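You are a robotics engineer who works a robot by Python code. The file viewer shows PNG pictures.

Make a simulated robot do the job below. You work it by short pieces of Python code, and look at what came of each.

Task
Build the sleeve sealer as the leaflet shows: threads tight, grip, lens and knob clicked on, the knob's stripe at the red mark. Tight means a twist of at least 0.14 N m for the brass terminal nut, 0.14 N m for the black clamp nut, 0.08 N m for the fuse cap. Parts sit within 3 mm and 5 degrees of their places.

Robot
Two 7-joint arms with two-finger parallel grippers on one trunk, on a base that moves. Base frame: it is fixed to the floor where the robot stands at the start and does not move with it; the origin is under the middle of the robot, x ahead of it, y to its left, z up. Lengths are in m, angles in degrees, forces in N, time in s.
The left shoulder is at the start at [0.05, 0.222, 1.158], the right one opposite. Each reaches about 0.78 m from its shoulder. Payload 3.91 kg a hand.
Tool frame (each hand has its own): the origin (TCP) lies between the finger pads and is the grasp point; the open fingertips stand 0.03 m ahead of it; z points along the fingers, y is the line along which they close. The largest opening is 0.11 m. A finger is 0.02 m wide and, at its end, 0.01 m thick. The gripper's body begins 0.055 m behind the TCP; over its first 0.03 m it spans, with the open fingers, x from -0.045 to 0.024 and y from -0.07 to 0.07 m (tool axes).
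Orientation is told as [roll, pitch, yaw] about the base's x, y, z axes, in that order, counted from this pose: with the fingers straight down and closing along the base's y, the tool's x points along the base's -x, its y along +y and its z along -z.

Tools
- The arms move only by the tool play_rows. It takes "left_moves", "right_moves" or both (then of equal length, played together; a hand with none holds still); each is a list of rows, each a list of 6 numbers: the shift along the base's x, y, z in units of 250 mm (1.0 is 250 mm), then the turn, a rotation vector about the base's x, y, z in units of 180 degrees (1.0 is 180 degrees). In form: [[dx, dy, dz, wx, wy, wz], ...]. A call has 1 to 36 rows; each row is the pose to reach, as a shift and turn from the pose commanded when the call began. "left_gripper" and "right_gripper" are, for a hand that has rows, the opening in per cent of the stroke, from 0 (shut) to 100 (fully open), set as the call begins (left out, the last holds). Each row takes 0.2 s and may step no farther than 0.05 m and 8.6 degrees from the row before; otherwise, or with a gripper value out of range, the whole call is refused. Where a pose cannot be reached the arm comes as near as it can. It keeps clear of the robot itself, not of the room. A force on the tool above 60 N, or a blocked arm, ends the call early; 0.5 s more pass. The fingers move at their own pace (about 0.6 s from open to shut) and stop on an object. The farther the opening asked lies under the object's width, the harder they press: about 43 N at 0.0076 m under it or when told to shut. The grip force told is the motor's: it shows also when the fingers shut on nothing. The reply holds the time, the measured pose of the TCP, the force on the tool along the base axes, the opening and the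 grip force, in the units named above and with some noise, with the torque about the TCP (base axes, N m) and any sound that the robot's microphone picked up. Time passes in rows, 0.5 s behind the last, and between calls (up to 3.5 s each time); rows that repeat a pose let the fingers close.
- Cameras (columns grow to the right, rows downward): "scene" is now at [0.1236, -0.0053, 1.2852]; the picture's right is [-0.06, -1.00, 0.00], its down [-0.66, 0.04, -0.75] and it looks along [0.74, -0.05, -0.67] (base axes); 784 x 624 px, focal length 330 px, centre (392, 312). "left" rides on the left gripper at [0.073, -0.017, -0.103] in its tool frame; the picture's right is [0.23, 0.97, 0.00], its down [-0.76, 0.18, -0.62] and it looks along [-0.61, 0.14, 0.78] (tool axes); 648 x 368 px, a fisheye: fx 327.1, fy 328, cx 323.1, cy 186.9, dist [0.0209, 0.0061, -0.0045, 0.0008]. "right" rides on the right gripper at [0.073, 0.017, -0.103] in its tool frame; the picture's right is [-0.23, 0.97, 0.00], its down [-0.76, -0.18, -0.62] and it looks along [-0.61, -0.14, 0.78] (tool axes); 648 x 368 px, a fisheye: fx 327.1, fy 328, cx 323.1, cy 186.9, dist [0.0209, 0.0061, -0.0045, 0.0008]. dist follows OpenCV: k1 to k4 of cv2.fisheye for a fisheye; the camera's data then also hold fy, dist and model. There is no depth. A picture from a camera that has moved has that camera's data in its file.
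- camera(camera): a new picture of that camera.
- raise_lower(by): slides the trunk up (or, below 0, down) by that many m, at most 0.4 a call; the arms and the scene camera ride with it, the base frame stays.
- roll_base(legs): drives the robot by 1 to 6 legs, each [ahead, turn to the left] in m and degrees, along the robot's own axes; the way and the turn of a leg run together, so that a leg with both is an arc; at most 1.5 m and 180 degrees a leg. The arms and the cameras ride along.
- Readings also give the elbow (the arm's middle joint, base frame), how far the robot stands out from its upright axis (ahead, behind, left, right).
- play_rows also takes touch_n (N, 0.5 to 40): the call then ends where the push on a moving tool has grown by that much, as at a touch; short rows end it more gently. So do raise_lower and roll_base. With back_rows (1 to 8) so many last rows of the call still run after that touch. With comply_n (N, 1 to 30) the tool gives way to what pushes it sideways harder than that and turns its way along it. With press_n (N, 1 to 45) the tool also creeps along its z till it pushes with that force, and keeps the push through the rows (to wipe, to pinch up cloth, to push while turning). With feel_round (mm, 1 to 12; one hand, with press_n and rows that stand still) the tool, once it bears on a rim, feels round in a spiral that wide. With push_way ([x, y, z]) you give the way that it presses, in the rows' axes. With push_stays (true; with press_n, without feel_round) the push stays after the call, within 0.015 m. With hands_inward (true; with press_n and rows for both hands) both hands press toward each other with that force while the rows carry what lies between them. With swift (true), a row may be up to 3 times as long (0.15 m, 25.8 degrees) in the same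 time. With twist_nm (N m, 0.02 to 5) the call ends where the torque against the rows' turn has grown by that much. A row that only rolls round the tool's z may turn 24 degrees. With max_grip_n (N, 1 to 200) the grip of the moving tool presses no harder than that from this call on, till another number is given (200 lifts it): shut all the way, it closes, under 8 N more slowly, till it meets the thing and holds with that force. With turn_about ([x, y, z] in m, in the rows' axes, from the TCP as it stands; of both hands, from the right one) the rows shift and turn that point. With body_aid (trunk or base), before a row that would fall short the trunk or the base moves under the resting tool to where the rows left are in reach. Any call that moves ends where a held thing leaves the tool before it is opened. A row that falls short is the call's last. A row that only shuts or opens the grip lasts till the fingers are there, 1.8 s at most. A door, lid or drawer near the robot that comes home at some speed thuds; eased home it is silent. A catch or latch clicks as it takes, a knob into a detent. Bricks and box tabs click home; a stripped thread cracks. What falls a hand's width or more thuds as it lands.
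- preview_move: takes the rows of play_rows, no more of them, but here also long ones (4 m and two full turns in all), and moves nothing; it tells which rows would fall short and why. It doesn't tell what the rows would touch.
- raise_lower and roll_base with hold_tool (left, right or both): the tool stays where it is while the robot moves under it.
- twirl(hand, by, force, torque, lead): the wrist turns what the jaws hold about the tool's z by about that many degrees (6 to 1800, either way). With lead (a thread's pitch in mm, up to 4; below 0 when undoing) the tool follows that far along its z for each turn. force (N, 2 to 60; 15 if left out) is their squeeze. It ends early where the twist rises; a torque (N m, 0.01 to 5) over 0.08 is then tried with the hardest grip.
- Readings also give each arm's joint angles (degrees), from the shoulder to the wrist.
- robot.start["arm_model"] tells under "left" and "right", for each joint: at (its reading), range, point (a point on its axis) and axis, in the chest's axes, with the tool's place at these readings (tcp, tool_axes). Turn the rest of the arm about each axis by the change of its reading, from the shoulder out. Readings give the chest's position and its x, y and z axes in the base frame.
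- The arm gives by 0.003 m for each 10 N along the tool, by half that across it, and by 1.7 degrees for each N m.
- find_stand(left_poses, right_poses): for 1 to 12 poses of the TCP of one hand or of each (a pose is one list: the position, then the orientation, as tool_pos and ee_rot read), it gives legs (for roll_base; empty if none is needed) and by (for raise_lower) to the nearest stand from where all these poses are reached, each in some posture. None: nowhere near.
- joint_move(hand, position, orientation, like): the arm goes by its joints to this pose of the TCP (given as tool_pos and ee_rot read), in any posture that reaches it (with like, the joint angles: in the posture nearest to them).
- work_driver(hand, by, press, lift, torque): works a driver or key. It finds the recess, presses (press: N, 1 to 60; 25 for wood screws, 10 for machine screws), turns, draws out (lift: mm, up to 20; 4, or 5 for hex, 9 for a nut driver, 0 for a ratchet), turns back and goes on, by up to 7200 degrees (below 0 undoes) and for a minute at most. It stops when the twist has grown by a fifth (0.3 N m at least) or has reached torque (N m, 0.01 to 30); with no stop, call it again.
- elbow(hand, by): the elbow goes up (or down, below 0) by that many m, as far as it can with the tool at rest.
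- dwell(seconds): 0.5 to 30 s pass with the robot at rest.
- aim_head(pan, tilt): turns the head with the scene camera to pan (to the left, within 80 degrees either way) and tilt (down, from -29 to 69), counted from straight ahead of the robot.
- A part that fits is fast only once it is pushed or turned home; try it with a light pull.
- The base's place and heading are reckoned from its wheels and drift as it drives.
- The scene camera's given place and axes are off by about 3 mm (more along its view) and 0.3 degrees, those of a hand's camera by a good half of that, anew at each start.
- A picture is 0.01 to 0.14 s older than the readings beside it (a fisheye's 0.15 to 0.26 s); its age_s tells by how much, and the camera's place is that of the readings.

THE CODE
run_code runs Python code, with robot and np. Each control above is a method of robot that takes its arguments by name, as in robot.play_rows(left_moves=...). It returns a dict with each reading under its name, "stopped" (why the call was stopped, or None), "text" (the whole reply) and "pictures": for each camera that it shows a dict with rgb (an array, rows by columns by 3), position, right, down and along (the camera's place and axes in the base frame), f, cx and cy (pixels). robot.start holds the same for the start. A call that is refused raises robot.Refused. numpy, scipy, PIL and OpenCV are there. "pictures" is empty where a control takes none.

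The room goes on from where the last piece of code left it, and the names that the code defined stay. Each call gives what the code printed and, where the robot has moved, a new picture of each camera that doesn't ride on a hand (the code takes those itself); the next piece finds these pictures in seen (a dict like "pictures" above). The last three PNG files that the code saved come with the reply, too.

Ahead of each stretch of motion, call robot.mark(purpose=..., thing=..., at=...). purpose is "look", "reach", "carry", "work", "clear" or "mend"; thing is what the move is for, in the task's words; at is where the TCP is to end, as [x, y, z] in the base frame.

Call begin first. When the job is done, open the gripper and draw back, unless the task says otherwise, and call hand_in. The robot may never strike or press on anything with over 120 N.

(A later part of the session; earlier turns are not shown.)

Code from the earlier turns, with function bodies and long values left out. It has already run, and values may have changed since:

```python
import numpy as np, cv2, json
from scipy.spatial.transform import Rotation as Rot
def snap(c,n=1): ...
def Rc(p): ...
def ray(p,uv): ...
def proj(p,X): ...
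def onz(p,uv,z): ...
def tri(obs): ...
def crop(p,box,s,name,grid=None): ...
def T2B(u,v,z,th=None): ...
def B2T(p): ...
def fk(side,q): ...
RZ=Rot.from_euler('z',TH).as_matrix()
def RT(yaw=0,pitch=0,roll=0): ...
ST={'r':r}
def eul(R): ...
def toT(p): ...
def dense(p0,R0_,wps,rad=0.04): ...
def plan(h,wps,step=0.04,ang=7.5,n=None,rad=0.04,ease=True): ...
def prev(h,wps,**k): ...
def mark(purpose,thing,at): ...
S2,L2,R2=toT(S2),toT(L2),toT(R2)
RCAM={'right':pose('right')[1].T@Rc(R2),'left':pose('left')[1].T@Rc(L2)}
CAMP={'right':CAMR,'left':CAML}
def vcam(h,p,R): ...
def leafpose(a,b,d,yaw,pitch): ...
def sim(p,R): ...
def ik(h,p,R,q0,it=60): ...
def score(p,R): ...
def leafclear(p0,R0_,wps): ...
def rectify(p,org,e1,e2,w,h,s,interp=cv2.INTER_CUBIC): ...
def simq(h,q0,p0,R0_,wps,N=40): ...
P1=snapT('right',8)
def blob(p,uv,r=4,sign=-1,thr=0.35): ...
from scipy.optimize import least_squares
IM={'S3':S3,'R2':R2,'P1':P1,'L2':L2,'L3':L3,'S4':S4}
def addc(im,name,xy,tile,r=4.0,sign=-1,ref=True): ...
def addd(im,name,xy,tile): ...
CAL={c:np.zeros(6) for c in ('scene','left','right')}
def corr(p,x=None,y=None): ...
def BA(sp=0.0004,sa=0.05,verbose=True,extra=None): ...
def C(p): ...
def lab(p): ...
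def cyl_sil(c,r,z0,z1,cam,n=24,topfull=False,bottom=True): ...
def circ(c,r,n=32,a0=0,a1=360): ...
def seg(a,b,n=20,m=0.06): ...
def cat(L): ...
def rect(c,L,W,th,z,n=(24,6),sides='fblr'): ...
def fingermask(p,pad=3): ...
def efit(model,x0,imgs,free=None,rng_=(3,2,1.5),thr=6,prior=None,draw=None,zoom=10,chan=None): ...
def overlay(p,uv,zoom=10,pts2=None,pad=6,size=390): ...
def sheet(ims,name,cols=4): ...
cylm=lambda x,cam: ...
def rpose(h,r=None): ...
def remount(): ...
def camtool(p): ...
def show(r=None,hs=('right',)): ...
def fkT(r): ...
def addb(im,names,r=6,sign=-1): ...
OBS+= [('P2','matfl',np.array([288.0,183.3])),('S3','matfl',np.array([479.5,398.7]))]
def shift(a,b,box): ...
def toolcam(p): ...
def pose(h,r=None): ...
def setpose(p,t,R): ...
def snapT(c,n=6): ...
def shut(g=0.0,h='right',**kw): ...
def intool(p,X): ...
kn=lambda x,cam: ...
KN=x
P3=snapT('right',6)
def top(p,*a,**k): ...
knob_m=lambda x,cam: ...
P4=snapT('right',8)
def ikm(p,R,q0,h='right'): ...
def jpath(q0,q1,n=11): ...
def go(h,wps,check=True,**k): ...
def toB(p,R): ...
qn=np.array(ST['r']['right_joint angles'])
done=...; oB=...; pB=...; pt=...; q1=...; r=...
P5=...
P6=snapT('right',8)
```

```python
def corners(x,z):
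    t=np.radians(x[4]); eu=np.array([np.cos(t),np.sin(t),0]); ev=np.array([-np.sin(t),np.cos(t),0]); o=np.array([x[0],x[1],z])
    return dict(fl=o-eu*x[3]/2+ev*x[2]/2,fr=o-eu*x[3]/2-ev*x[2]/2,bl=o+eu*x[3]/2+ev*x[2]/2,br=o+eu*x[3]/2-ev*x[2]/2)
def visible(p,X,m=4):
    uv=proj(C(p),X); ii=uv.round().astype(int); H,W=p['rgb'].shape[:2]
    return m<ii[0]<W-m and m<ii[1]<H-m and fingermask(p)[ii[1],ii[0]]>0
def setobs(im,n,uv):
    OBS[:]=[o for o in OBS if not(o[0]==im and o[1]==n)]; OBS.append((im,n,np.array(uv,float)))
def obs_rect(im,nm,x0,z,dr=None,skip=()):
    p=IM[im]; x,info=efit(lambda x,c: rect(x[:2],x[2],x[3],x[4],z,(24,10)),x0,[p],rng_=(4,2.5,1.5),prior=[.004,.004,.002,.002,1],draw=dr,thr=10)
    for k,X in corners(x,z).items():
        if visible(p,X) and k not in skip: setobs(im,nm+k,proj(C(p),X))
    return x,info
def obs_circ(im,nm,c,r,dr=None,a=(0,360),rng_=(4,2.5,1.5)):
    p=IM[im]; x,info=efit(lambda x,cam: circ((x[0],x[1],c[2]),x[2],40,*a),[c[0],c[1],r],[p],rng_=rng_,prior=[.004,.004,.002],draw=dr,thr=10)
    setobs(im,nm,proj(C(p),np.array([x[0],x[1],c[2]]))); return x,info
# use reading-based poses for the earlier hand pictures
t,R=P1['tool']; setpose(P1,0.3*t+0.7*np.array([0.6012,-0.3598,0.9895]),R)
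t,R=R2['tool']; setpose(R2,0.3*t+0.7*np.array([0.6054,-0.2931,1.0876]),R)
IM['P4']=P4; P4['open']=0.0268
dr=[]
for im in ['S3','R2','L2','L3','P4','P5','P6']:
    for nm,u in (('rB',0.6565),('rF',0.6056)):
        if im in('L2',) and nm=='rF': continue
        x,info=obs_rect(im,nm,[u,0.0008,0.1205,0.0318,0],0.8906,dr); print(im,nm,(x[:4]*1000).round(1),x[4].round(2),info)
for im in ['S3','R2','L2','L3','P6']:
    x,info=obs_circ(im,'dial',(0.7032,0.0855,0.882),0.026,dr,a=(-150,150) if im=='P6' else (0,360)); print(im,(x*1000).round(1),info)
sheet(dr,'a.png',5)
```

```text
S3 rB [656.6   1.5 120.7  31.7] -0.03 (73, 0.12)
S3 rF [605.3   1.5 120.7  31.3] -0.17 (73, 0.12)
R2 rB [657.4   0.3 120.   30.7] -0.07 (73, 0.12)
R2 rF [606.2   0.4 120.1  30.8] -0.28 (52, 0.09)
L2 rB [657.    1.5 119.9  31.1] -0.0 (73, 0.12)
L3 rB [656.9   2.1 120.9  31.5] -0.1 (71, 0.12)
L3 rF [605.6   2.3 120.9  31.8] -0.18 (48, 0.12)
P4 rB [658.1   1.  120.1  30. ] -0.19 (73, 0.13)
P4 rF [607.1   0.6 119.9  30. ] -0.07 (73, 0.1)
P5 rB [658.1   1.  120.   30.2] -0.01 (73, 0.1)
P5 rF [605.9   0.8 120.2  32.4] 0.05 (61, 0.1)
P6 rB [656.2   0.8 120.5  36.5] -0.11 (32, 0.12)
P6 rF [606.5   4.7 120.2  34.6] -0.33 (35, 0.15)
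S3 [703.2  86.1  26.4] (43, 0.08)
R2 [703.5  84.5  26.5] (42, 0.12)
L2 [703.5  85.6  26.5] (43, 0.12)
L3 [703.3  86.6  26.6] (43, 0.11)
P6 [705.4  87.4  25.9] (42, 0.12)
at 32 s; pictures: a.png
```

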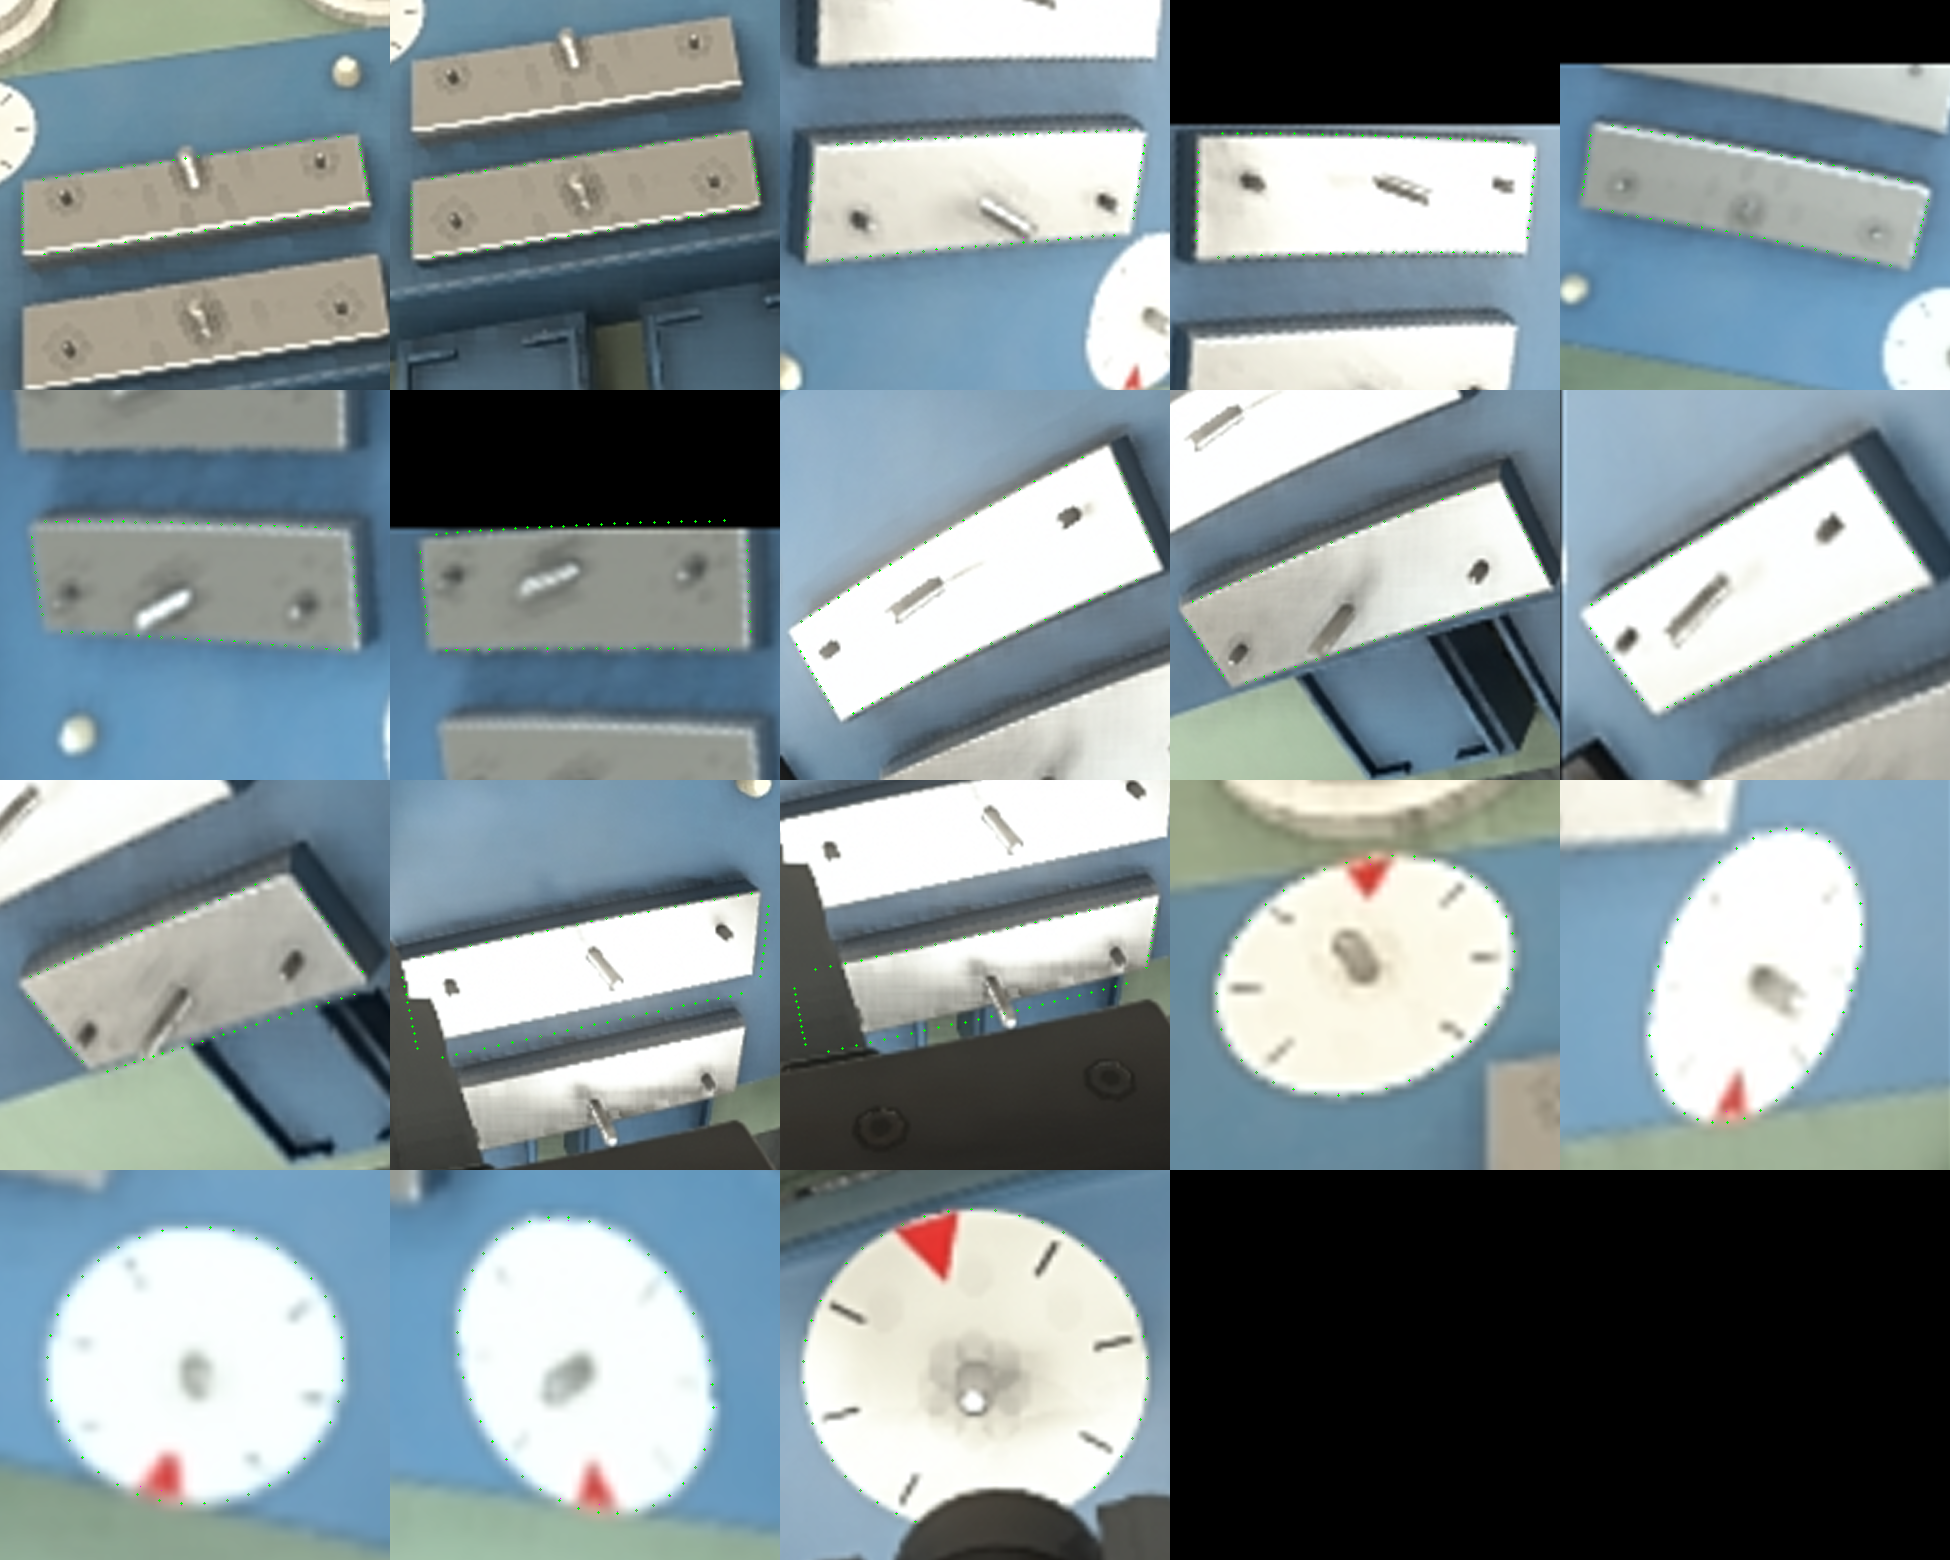

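```python
def patch(p,X,half=14,size=280,marks=None,lab_=None):
    q=C(p); c=proj(q,np.array(X,float)); c=np.round(c); z=size/(2*half)
    M=np.array([[z,0,size/2-z*c[0]],[0,z,size/2-z*c[1]]]); im=cv2.warpAffine(p['rgb'],M,(size,size),flags=cv2.INTER_CUBIC)
    st=5 if half<25 else 10
    for k in range(-int(half)-1,int(half)+2):
        if (c[0]+k)%st==0: x=int(size/2+z*k); cv2.line(im,(x,0),(x,6),(255,0,255),1); cv2.putText(im,'%d'%(c[0]+k),(x-10,16),0,0.35,(255,0,255),1)
        if (c[1]+k)%st==0: y=int(size/2+z*k); cv2.line(im,(0,y),(6,y),(255,0,255),1); cv2.putText(im,'%d'%(c[1]+k),(7,y+4),0,0.35,(255,0,255),1)
    if marks is not None:
        for a in proj(q,np.array(marks,float)): cv2.circle(im,tuple((z*(a-c)+size/2).round().astype(int).tolist()),1,(0,255,0),-1)
    if lab_: cv2.putText(im,lab_,(4,size-6),0,0.5,(255,255,0),1)
    return im
OBS[:]=[o for o in OBS if not(o[0]=='P6' and o[1][:2] in('rB','rF')) and not (o[0]=='P5' and o[1][:3]=='rFf')]
F0=dict(shaft=(0.7035,0.0855,0.888),lamp=(0.701,-0.056,0.888),fuseh=(0.701,-0.1236,0.896),postR=(0.631,-0.117,0.896),studB=(0.6615,0.001,0.90),studF=(0.6015,0.001,0.90),pinBr=(0.6615,-0.044,0.893))
ims=[]
for im in ['P6','P5','P4','R2','S3']:
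    for k in ['lamp','fuseh','postR','studB','studF','pinBr']:
        ims.append(patch(IM[im],F0[k],half=20 if im in('P6','P4') else 14,lab_=im+' '+k))
sheet(ims,'a.png',6)
```

```text
at 32 s; pictures: a.png
```

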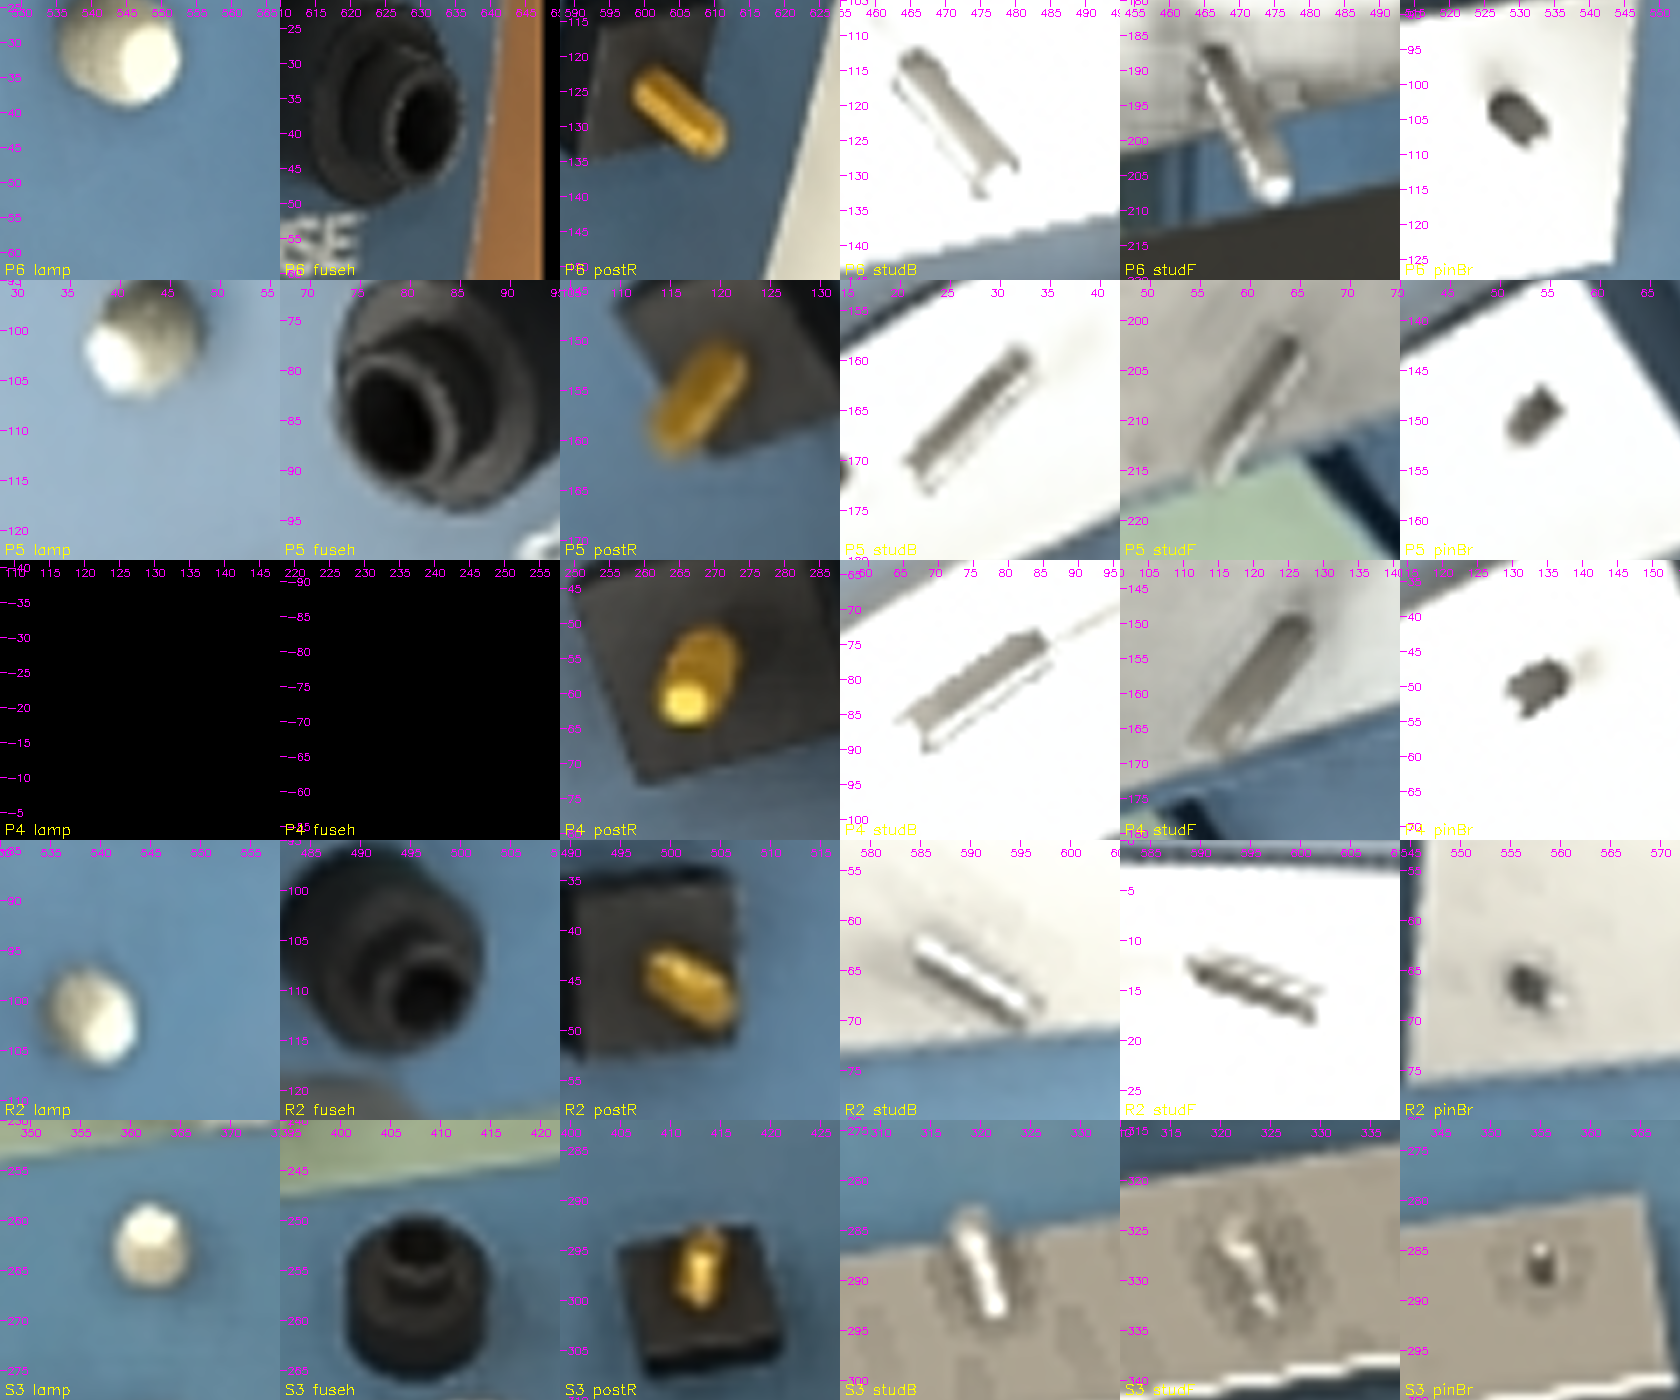

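```python
def unpatch(p,X,xy,half,size=280):
    c=np.round(proj(C(p),np.array(X,float))); z=size/(2*half); return c+(np.array([xy[0]%size,xy[1]%size])-size/2)/z
nm=dict(lamp='lamptop',fuseh='fusehole',postR='postRtop',studB='studBtop',studF='studFtop',pinBr='pinBrtop')
D={'P6':[(149,63),(424,130),(709,137),(999,183),(1274,187),(1535,134)],'P5':[(110,358),(393,425),(672,441),(916,479),(1217,471),(1520,430)],'P4':[None,None,(685,703),(911,735),(1209,741),(1513,707)],'R2':[(111,1036),(431,997),(722,1008),(1029,1014),(1322,1008),(1557,1000)],'S3':[(154,1226),(418,1241),(707,1238),(969,1221),(1238,1232),(1540,1249)]}
for im,l in D.items():
    for k,xy in zip(nm,l):
        if xy: setobs(im,nm[k],unpatch(IM[im],F0[k],xy,20 if im in('P6','P4') else 14))
addb('P4',['n1','b1a','b1b'],5.5); addb('P5',['sh4','sh5','sh6'],7); addb('P5',['b1a','b1b','b1c','b2b','b2c','n2','br1'],5)
setobs('P6','shafttop',(312.8,82.3)); setobs('S3','shafttop',(257.6,275.7)); setobs('P6','fusetxt',(610.3,56.6)); setobs('P5','fusetxt',(101.8,96.3))
OBS[:]=[o for o in OBS if o[1][:2] not in('rB','rF') or o[0] in('L2','L3','S3','R2')]
OBS[:]=[o for o in OBS if not (o[0]=='P2' and o[1] in('postRtop','deckfr'))]
PT=BA(sp=0.0008,sa=0.06)
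for k in ['dial','shafttop','lamptop','fusehole','fusetxt','postRtop','postLtop','studBtop','studFtop','pinBrtop','rBbl','sh4','b1a','n1']: print(k,(PT[k]*1000).round(1))
```

```text
n1 [ 0.  -1.5]; b1a [ 0.  -1.4]; b1b [ 0.  -1.2]; sh4 [-1.  -0.1]; sh5 [-1.  -0.3]; sh6 [-0.8  0. ]; b1a [-0.4 -0. ]; b1b [-0.3 -0.2]; b1c [-0.3  0. ]; b2b [ 0.1 -0.1]; b2c [-0.1  0. ]; n2 [-0.2  0. ]; br1 [-0.4  0.4]; scene [ 3.19 -3.55  5.16] [-0.09 -0.23 -0.11] sd [1.2 1.4 1.6] [0.13 0.1  0.11]
left [1.02 1.35 1.33] [-0.08 -0.03 -0.09] sd [1.2 1.4 1.4] [0.14 0.11 0.1 ]
right [ 1.06  0.19 -1.2 ] [-0.01  0.29  0.14] sd [0.5 1.1 1.2] [0.09 0.07 0.08]
L2 rms 0.18 max 0.65 deckfl [-0.35  0.33 -0.43] [-0.   -0.04 -0.05]
L3 rms 0.15 max 0.4 postLtop [ 0.53 -0.12  0.67] [-0.01  0.04  0.04]
P1 rms 0.17 max 0.5 postRtop [ 0.12 -0.04  0.48] [0.01 0.03 0.01]
P2 rms 0.09 max 0.17 b1b [-0.89 -0.15  0.16] [ 0.   -0.02 -0.  ]
P4 rms 0.29 max 0.83 pinBrtop [-0.09  0.36  0.1 ] [-0.02 -0.   -0.01]
P5 rms 0.23 max 0.8 pinBrtop [ 0.35 -0.48 -0.22] [ 0.   -0.02 -0.07]
P6 rms 0.27 max 0.8 postRtop [ 0.56  0.7  -0.68] [0.   0.04 0.07]
R2 rms 0.17 max 0.5 pinBrtop [ 0.04 -0.32 -0.07] [ 0. -0.  0.]
S3 rms 0.13 max 0.31 lamptop [ 0.2  -0.22  0.28] [-0.   -0.01 -0.  ]
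dial [704.5  86.8 880.4]
shafttop [704.6  87.  890.1]
lamptop [707.3 -58.4 888.3]
fusehole [ 702.1 -123.4  898.5]
fusetxt [ 683.1 -123.6  880.3]
postRtop [ 632.1 -116.6  899.8]
postLtop [632.8 119.8 897.4]
studBtop [662.2   1.6 909.1]
studFtop [602.1   1.8 908.6]
pinBrtop [662.2 -43.3 895.5]
rBbl [673.7  62.5 889. ]
sh4 [ 662.2 -252.   832.9]
b1a [ 553.8 -364.5  831.5]
n1 [ 540.2 -289.2  835.6]
at 32 s; pictures: none, as the robot has not moved
```

```python
ZM=0.8245
def adopt(p):
    "take the picture's refined pose as the hand's present pose"
    q=C(p); M=Rc(q)@Rot.from_rotvec(CAL['right'][3:]).inv().as_matrix(); pos=q['position']-M@CAL['right'][:3]
    R=M@RCAM['right'].T; t=pos-R@CAMP['right']; setpose(p,t,R); ST['ref']=(ST['r']['t'],(t,R)); return t,R
x,info=efit(knob_m,[KN[0],KN[1],0.0139,ZM,0.840],[P3],free=[0,1,4],rng_=(5,3,2)); HOLD=intool(P3,[x[0],x[1],ZM]); print(HOLD*1000)
t,R=adopt(P6); print(t*1000,eul(R))
# stripe direction in hand, red mark direction
q=C(P6); zk=(t+R@HOLD)[2]+0.018
g=P6['rgb'].astype(float).mean(2); yy,xx=np.mgrid[122:158,300:330]; wgt=np.clip(g[122:158,300:330]-110,0,None)
Xs=np.array([onz(q,(a,b),zk)[:2] for a,b in zip(xx.ravel(),yy.ravel())]); w_=wgt.ravel(); m=(Xs*w_[:,None]).sum(0)/w_.sum(); cv_=((Xs-m).T*w_)@(Xs-m); ev=np.linalg.eigh(cv_)[1][:,1]; ev*=np.sign(ev[0]); sa=np.degrees(np.arctan2(ev[1],ev[0]))
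d=onz(q,(300.6,35.2),0.8804)-PT['dial']; d2=onz(q,(305.2,51.3),0.8804)-PT['dial']; print('stripe',sa,'mark',np.degrees(np.arctan2(d[1],d[0])),np.degrees(np.arctan2(d2[1],d2[0])))
yk=eul(R)[0]-sa
Rk=RT(yk); aim=np.array([0.7045,0.0869,0.8935])-Rk@HOLD
mark('carry','knob',aim-[0,0,0.012])
go('right',[(aim+[0,0,0.012],Rk),(aim,Rk)],step=0.02)
P7=snapT('right',8); dr=[]
x,info=efit(lambda x,cam: circ((x[0],x[1],0.8804),x[2],40,-75,75),[0.7045,0.0868,0.026],[P7],free=[0,1],rng_=(5,2.5,1.5),draw=dr,thr=10)
kb=P7['tool'][0]+P7['tool'][1]@HOLD; print('dial',x*1000,info,'knob bottom',kb*1000)
crop(P7,(220,30,420,200),5,'a.png',10); sheet(dr,'b.png')
```

```text
[-2.02028132 -0.25103785 35.85860096]
[692.69638969  86.45131309 958.50333807] [177.8001171    0.03601698   0.03307638]
stripe 1.8990021926524254 mark -0.07875925760593229 0.7614505313231515
t 32.9 T [705.5  85.8 927.2] ypr [175.98  -0.28   0.09] rd [ 0.4  0.1 -0.5] F [-0.2  0.6  0.2] M [0.022 0.005 0.   ] open 0.0268 grip 42.5 q [84, -8, -90, 72, -96, 89, 84]
dial [704.7038194   85.60656798  26.        ] (39, 0.12) knob bottom [703.64056732  86.13424212 891.34822726]
at 33 s; pictures: scene, a.png, b.png
```

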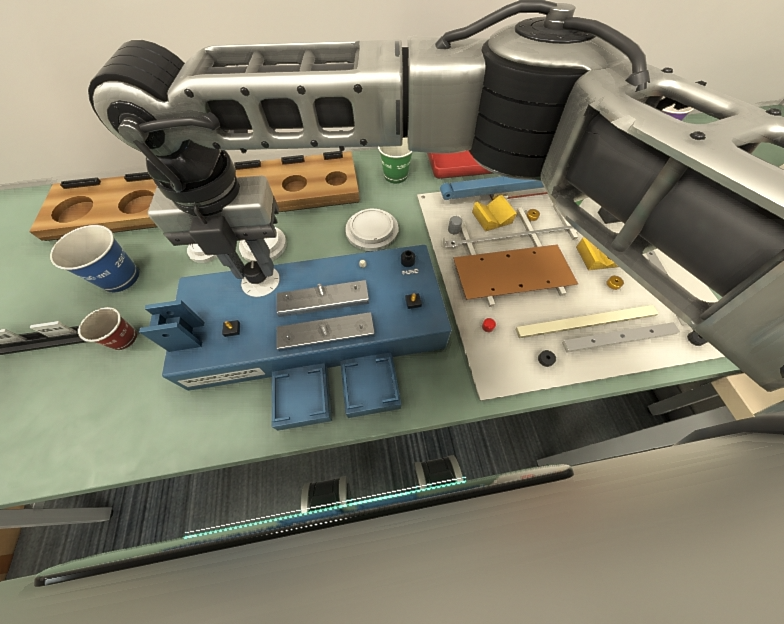

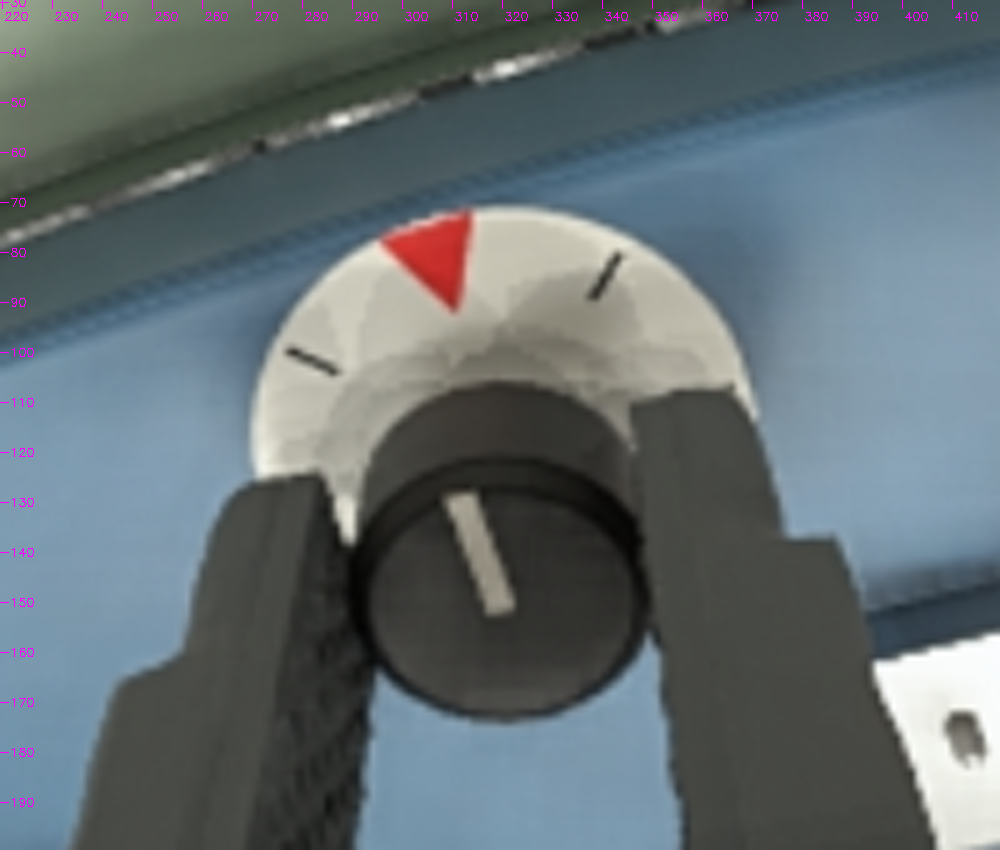

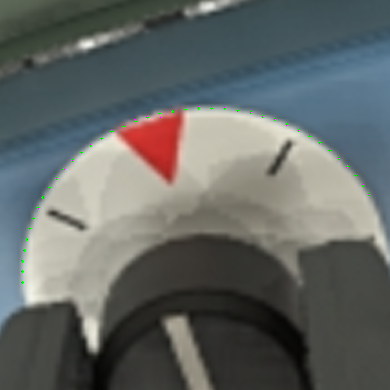

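```python
def match(ref,cur,X,half=0.006,search=0.0035,s=5000):
    X=np.array(X,float)
    for p,h in ((ref,half),(cur,half+0.001)):
        cs=X+np.array([[a,b,0] for a in(-h,0,h) for b in(-h,0,h)]); uv=proj(C(p),cs).round().astype(int); H,W=p['rgb'].shape[:2]
        if uv.min()<1 or uv[:,0].max()>W-2 or uv[:,1].max()>H-2: return None
        if 'fm' not in p: p['fm']=fingermask(p)
        if not p['fm'][uv[:,1],uv[:,0]].all(): return None
    A=rectify(C(ref),X+[half,half,0],(0,-1,0),(-1,0,0),2*half,2*half,s).astype(np.float32).mean(2); h=half+search
    B=rectify(C(cur),X+[h,h,0],(0,-1,0),(-1,0,0),2*h,2*h,s).astype(np.float32).mean(2)
    hp=lambda a: cv2.GaussianBlur(a,(0,0),1.5)-cv2.GaussianBlur(a,(0,0),7)
    m=cv2.matchTemplate(hp(B),hp(A)[4:-4,4:-4],cv2.TM_CCOEFF_NORMED); j,i=np.unravel_index(m.argmax(),m.shape)
    if not(0<j<m.shape[0]-1 and 0<i<m.shape[1]-1): return None
    dj=0.5*(m[j-1,i]-m[j+1,i])/(m[j-1,i]-2*m[j,i]+m[j+1,i]); di=0.5*(m[j,i-1]-m[j,i+1])/(m[j,i-1]-2*m[j,i]+m[j,i+1])
    oy=(j+dj-4)/s-search; ox=(i+di-4)/s-search
    return m[j,i],proj(C(cur),X+[-oy,-ox,0]),np.array([-oy,-ox])
ZD=0.8804; ZR=0.8892
FE={'red':(0.725,0.087,ZD),'tickL':(0.720,0.102,ZD),'tickR':(0.720,0.0715,ZD),'tickL2':(0.7045,0.109,ZD),'tickR2':(0.7045,0.065,ZD),'fusetxt':(0.683,-0.1236,ZD),
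 'lamp':(0.7073,-0.0584,0.886),'fusehole':(0.7021,-0.1234,0.8985),'deckbl':(0.732,0.200,ZD),'deckfr':(0.584,-0.157,ZD),'deckbr':(0.732,-0.157,ZD),'deckfl':(0.584,0.200,ZD),'tabL':(0.747,0.18,0.829),'tabR':(0.747,-0.138,0.829),
 'postR':(0.632,-0.1166,0.888),'postL':(0.632,0.1197,0.888),'matfl':(0.503,-0.185,ZM),'matfr':(0.503,-0.585,ZM)}
for a,u in (('B',0.6575),('F',0.6068)):
    for b,du in (('f',-0.015),('b',0.015)):
        for c,v in (('l',0.0616),('r',-0.0584)): FE['r'+a+b+c]=(u+du,v,ZR)
def locate(p,refs,feats=None,sp=0.0015,sa=0.08,minc=0.75,take=True,verbose=True):
    ob=[]
    for n,X in (feats or FE).items():
        best=None
        for ref in refs:
            m=match(ref,p,X)
            if m and m[0]>minc and (best is None or m[0]>best[0]): best=m
        if best: ob.append((n,np.array(X),best[1],best[0]))
    if len(ob)<2: print('locate: too few',[o[0] for o in ob]); return
    X=np.array([o[1] for o in ob]); U=np.array([o[2] for o in ob]); y0=p.get('dy',np.zeros(6))
    f=lambda y: np.r_[((proj(corr(p,None,y),X)-U)/0.35).ravel(),y/np.array([sp]*3+[np.radians(sa)]*3)]
    s=least_squares(f,y0,loss='cauchy',f_scale=1.5,x_scale=0.001); p['dy']=s.x; e=proj(C(p),X)-U
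    sd=np.sqrt(np.diag(np.linalg.inv(s.jac.T@s.jac)))
    if verbose: print('locate: shift',(Rc(p)@s.x[:3]*1000).round(2),'sd',(sd[:3]*1000).round(2),'res',{o[0]:round(float(np.hypot(*k)),1) for o,k in zip(ob,e)})
    if take: return adopt(p)
t,R=locate(P7,[P6]); print(t*1000,eul(R))
x,info=efit(lambda x,cam: circ((x[0],x[1],0.8804),x[2],40,-75,75),[0.7045,0.0868,0.026],[P7],free=[0,1],rng_=(5,2.5,1.5),thr=10)
print('dial',x*1000,'knob bottom',(t+R@HOLD)*1000)
crop(P7,(0,0,648,260),2.5,'a.png',20)
```

```text
locate: shift [0.44 0.88 1.51] sd [0.21 0.23 0.18] res {'red': 0.3, 'tickL': 0.1, 'tickR': 0.2, 'fusetxt': 0.1, 'lamp': 0.2, 'deckbl': 0.6, 'deckfr': 0.2, 'tabL': 0.3, 'postR': 0.3, 'matfl': 0.1, 'rBfr': 0.0, 'rBbr': 0.1}
[705.88962964  86.79904222 928.75985739] [176.04150203  -0.28191739  -0.00737002]
dial [704.73915318  86.83383892  26.        ] knob bottom [704.0678574   87.1813687  892.89178256]
at 33 s; pictures: a.png
```

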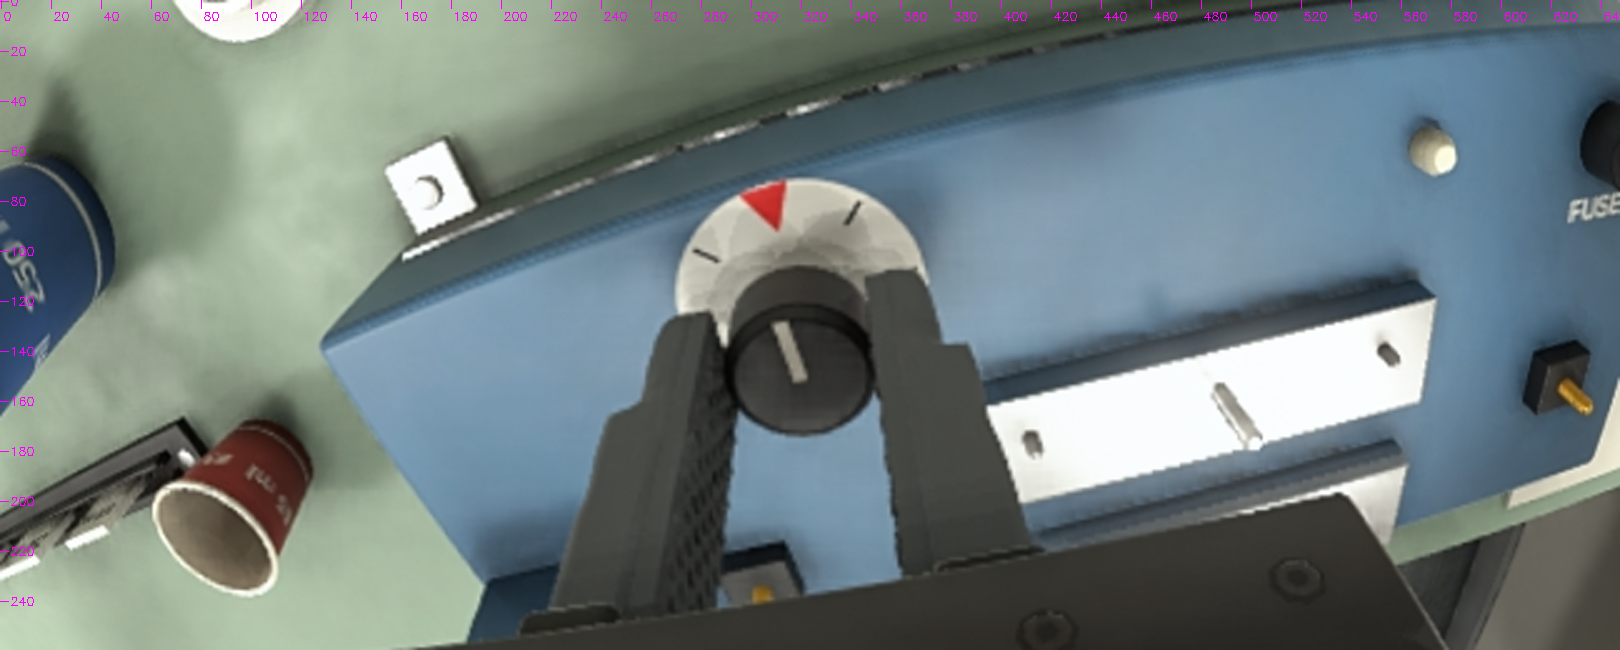

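```python
def meas():
    a,A=camtool(toT(robot.camera(camera='right')['pictures']['right'])); b,B=rpose('right')
    return 0.4*a+0.6*b, Rot.from_matrix(np.array([A,B])).mean([0.5,0.5]).as_matrix()
def play(rows,grip=None,quiet=False,**kw):
    "rows for the right hand; keeps a filtered estimate of the pose"
    p0,R0_=pose('right'); a=dict(right_moves=rows)
    if grip is not None: a['right_gripper']=float(np.clip(grip/0.11*100,0,100))
    r=robot.play_rows(**a,**kw); ST['r']=r; m,M=meas()
    free=not r['stopped'] and 'out of reach' not in r['text'] and not any(k in kw for k in('press_n','comply_n','turn_about','body_aid'))
    if free:
        d=RZ.T@np.array(rows[-1][:3])*0.25; Rp=Rot.from_rotvec(RZ.T@np.array(rows[-1][3:])*np.pi).as_matrix()@R0_
        q=(0.0003+0.004*np.linalg.norm(d))**2; k=q/(q+0.0009**2)
        if np.linalg.norm(m-p0-d)>0.004 or np.linalg.norm(r['right_force'])>4: k=0.9
        ST['ref']=(r['t'],(p0+d+k*(m-p0-d),Rot.from_matrix(np.array([Rp,M])).mean([0.5,0.5]).as_matrix()))
    else: ST['ref']=(r['t'],(m,M))
    if not quiet: show()
    return r
def go(wps,grip=None,step=0.04,ang=7.5,rad=0.04,hold=0,ease=True,check=True,**kw):
    rows=plan('right',wps,step,ang,None,rad,ease); rows+=[rows[-1]]*hold
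    if check:
        pv=robot.preview_move(right_moves=rows)
        if 'short' in pv['text']: raise RuntimeError(pv['text'])
    return play(rows,grip,**kw)
def shut(g=0.0,**kw): return play([[0.]*6],g,**kw)
def rel(ds,**kw):
    "list of shifts (table axes, m) from the present pose"
    return play([[float(x) for x in np.r_[RZ@np.array(d[:3])/0.25,0,0,(d[3]/180 if len(d)>3 else 0)]] for d in ds],**kw)
def down(dxy,depth,step=0.002,**kw):
    n=max(1,int(np.ceil(depth/step-1e-6))); return rel([(dxy[0],dxy[1],-depth*(i+1)/n) for i in range(n)],**kw)
mark('work','knob',(0.7064,0.0865,0.916))
down((0.0005,-0.0003),0.016,touch_n=12)
P8=snapT('right',6); t,R=locate(P8,[P7]); print('knob bottom',(t+R@HOLD)*1000)
crop(P8,(220,30,420,200),5,'a.png',10)
```

```text
t 34.9 T [705.5  85.4 916. ] ypr [176.02  -0.22   0.06] rd [-0.1 -0.9  0.3] F [-0.2 -1.1  7. ] M [-0.037  0.018  0.   ] open 0.0268 grip 43.2 q [82, -8, -91, 71, -97, 88, 84]
  > heard: snap
locate: shift [ 0.76  1.19 -0.18] sd [0.31 0.22 0.17] res {'red': 0.3, 'lamp': 0.2, 'deckbl': 0.1, 'tabL': 0.2, 'postR': 0.0, 'matfl': 0.1, 'rBfr': 0.1, 'rBbr': 0.0}
knob bottom [704.37217999  87.18907256 879.98649081]
at 35 s; pictures: scene, a.png
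```

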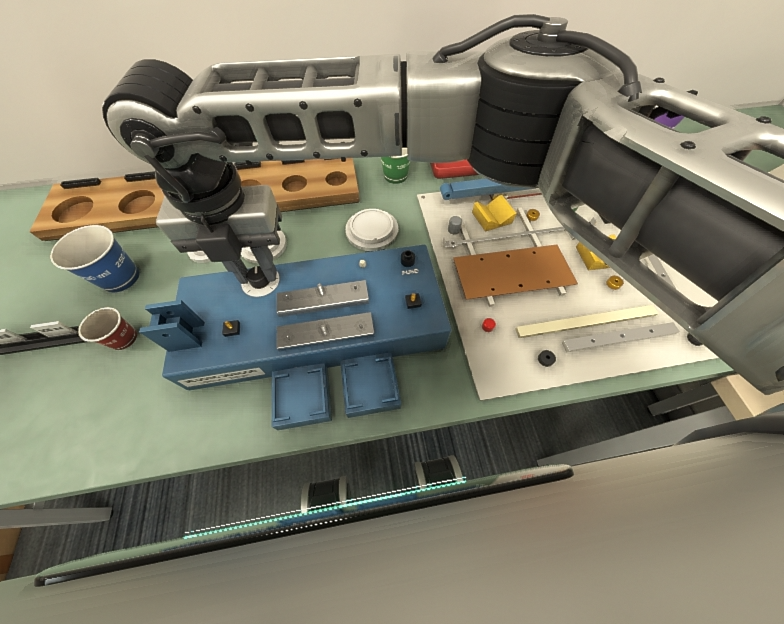

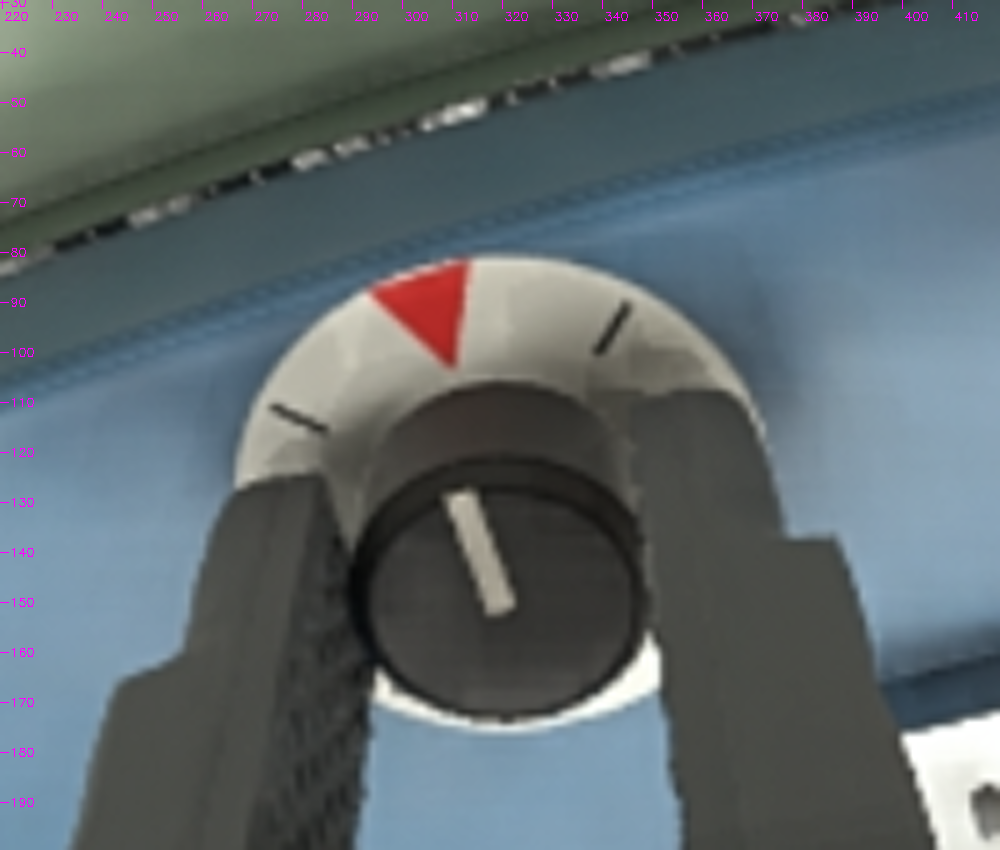

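```python
_show0=show
def show(r=None,hs=('right',)):
    r=r or ST['r']; p,R=pose('right'); p2,_=rpose('right',r)
    F=r.get('right_mean force',r['right_force'])
    print('t',r['t'],'T',(p*1000).round(1),'ypr',eul(R).round(1),'rd',((p2-p)*1000).round(1),'Fm' if 'right_mean force' in r else 'F',(RZ.T@np.array(F)).round(1),'M',(RZ.T@np.array(r['right_wrist_torque'])).round(3),'open',r['right_opening'],'grip',r['right_grasp_force'],'q',np.round(r['right_joint angles']).astype(int).tolist())
    if r['stopped']: print('STOPPED:',r['stopped'])
    keys=set(k for k in robot.start.keys())|{'left_mean force','right_mean force'}
    for l in r['text'].split('\n'):
        if l.split(':')[0] not in keys and 'joints allow' not in l: print('  >',l)
rel([(0,0,0.0025),(0,0,0.0041),(0,0,0.0041),(0,0,0.0041)])
P9=snapT('right',4); t,R=locate(P9,[P7]); print('knob bottom',(t+R@HOLD)*1000)
```

```text
t 35.8 T [706.1  86.6 919.6] ypr [176.   -0.2   0. ] rd [-0.7 -2.1 -3.3] Fm [ 0.2  0.5 -1.3] M [-0.077 -0.024  0.   ] open 0.0268 grip 42.8 q [83, -8, -91, 71, -97, 88, 84]
locate: shift [ 0.14  0.04 -3.63] sd [0.27 0.23 0.17] res {'red': 0.2, 'lamp': 0.2, 'deckbl': 0.0, 'tabL': 0.2, 'rBfr': 0.1, 'rBbr': 0.1}
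knob bottom [704.39021224  87.09814189 880.07080565]
at 36 s; pictures: scene
```

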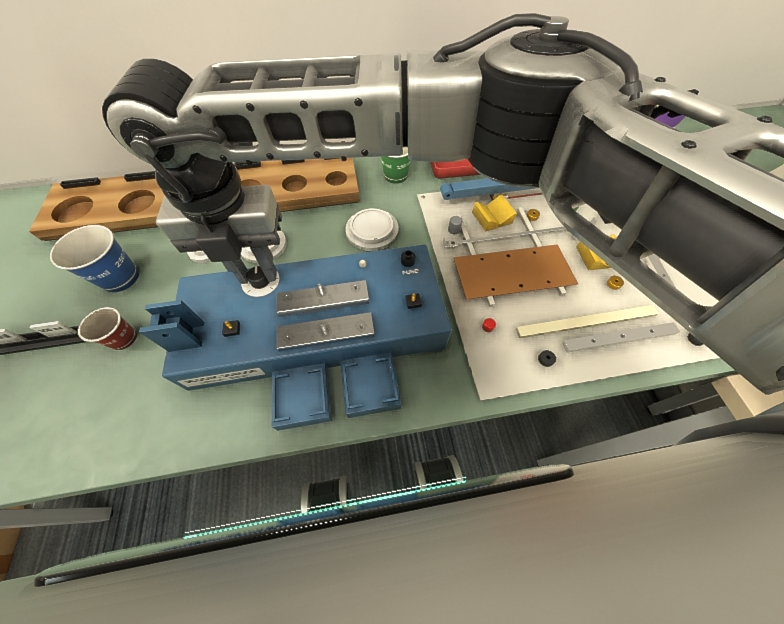

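```python
r=rel([(0,0,0.0015)]*3)
Fz=r['right_mean force'][2]
assert Fz<-2.5
mark('clear','knob',(0.70,0.08,0.955))
shut(0.042)
P10=snapT('right',4); locate(P10,[P7]); crop(P10,(220,30,420,200),4,'a.png',10)
mark('reach','lens',(0.6045,-0.227,0.857))
p0=pose('right')[0]
go([((p0[0],p0[1],0.962),None),((0.6045,-0.20,0.962),RT(-180)),((0.6045,-0.227,0.892),RT(-180))],rad=0.035)
P11=snapT('right',6); crop(P11,(0,0,648,260),2.5,'b.png',20)
```

```text
t 36.5 T [705.5  85.5 916.5] ypr [176.   -0.2   0. ] rd [-0.  -0.9 -0.2] Fm [ 0.3  0.3 -5.3] M [-0.073 -0.004 -0.02 ] open 0.0268 grip 43.1 q [83, -8, -91, 71, -97, 88, 84]
t 37.5 T [705.5  85.5 916.5] ypr [176.   -0.2   0. ] rd [-0.  -0.8  0. ] Fm [-0.3 -0.1 -0.4] M [ 0.003 -0.031 -0.03 ] open 0.0417 grip 0.1 q [83, -8, -91, 71, -97, 88, 84]
locate: shift [ 0.96  1.27 -0.31] sd [0.25 0.21 0.16] res {'red': 0.2, 'lamp': 0.1, 'deckbl': 0.0, 'tabL': 0.2, 'postR': 0.2, 'matfl': 0.0, 'rBfr': 0.1, 'rBbr': 0.1}
t 40.3 T [ 601.3 -227.4  893.8] ypr [-180.     0.1    0.1] rd [-1.1 -1.   0.4] F [-0.1  0.3 -0.3] M [0.026 0.025 0.02 ] open 0.0417 grip 0.1 q [75, 58, -91, 133, -105, 85, 75]
at 40 s; pictures: scene, a.png, b.png
```

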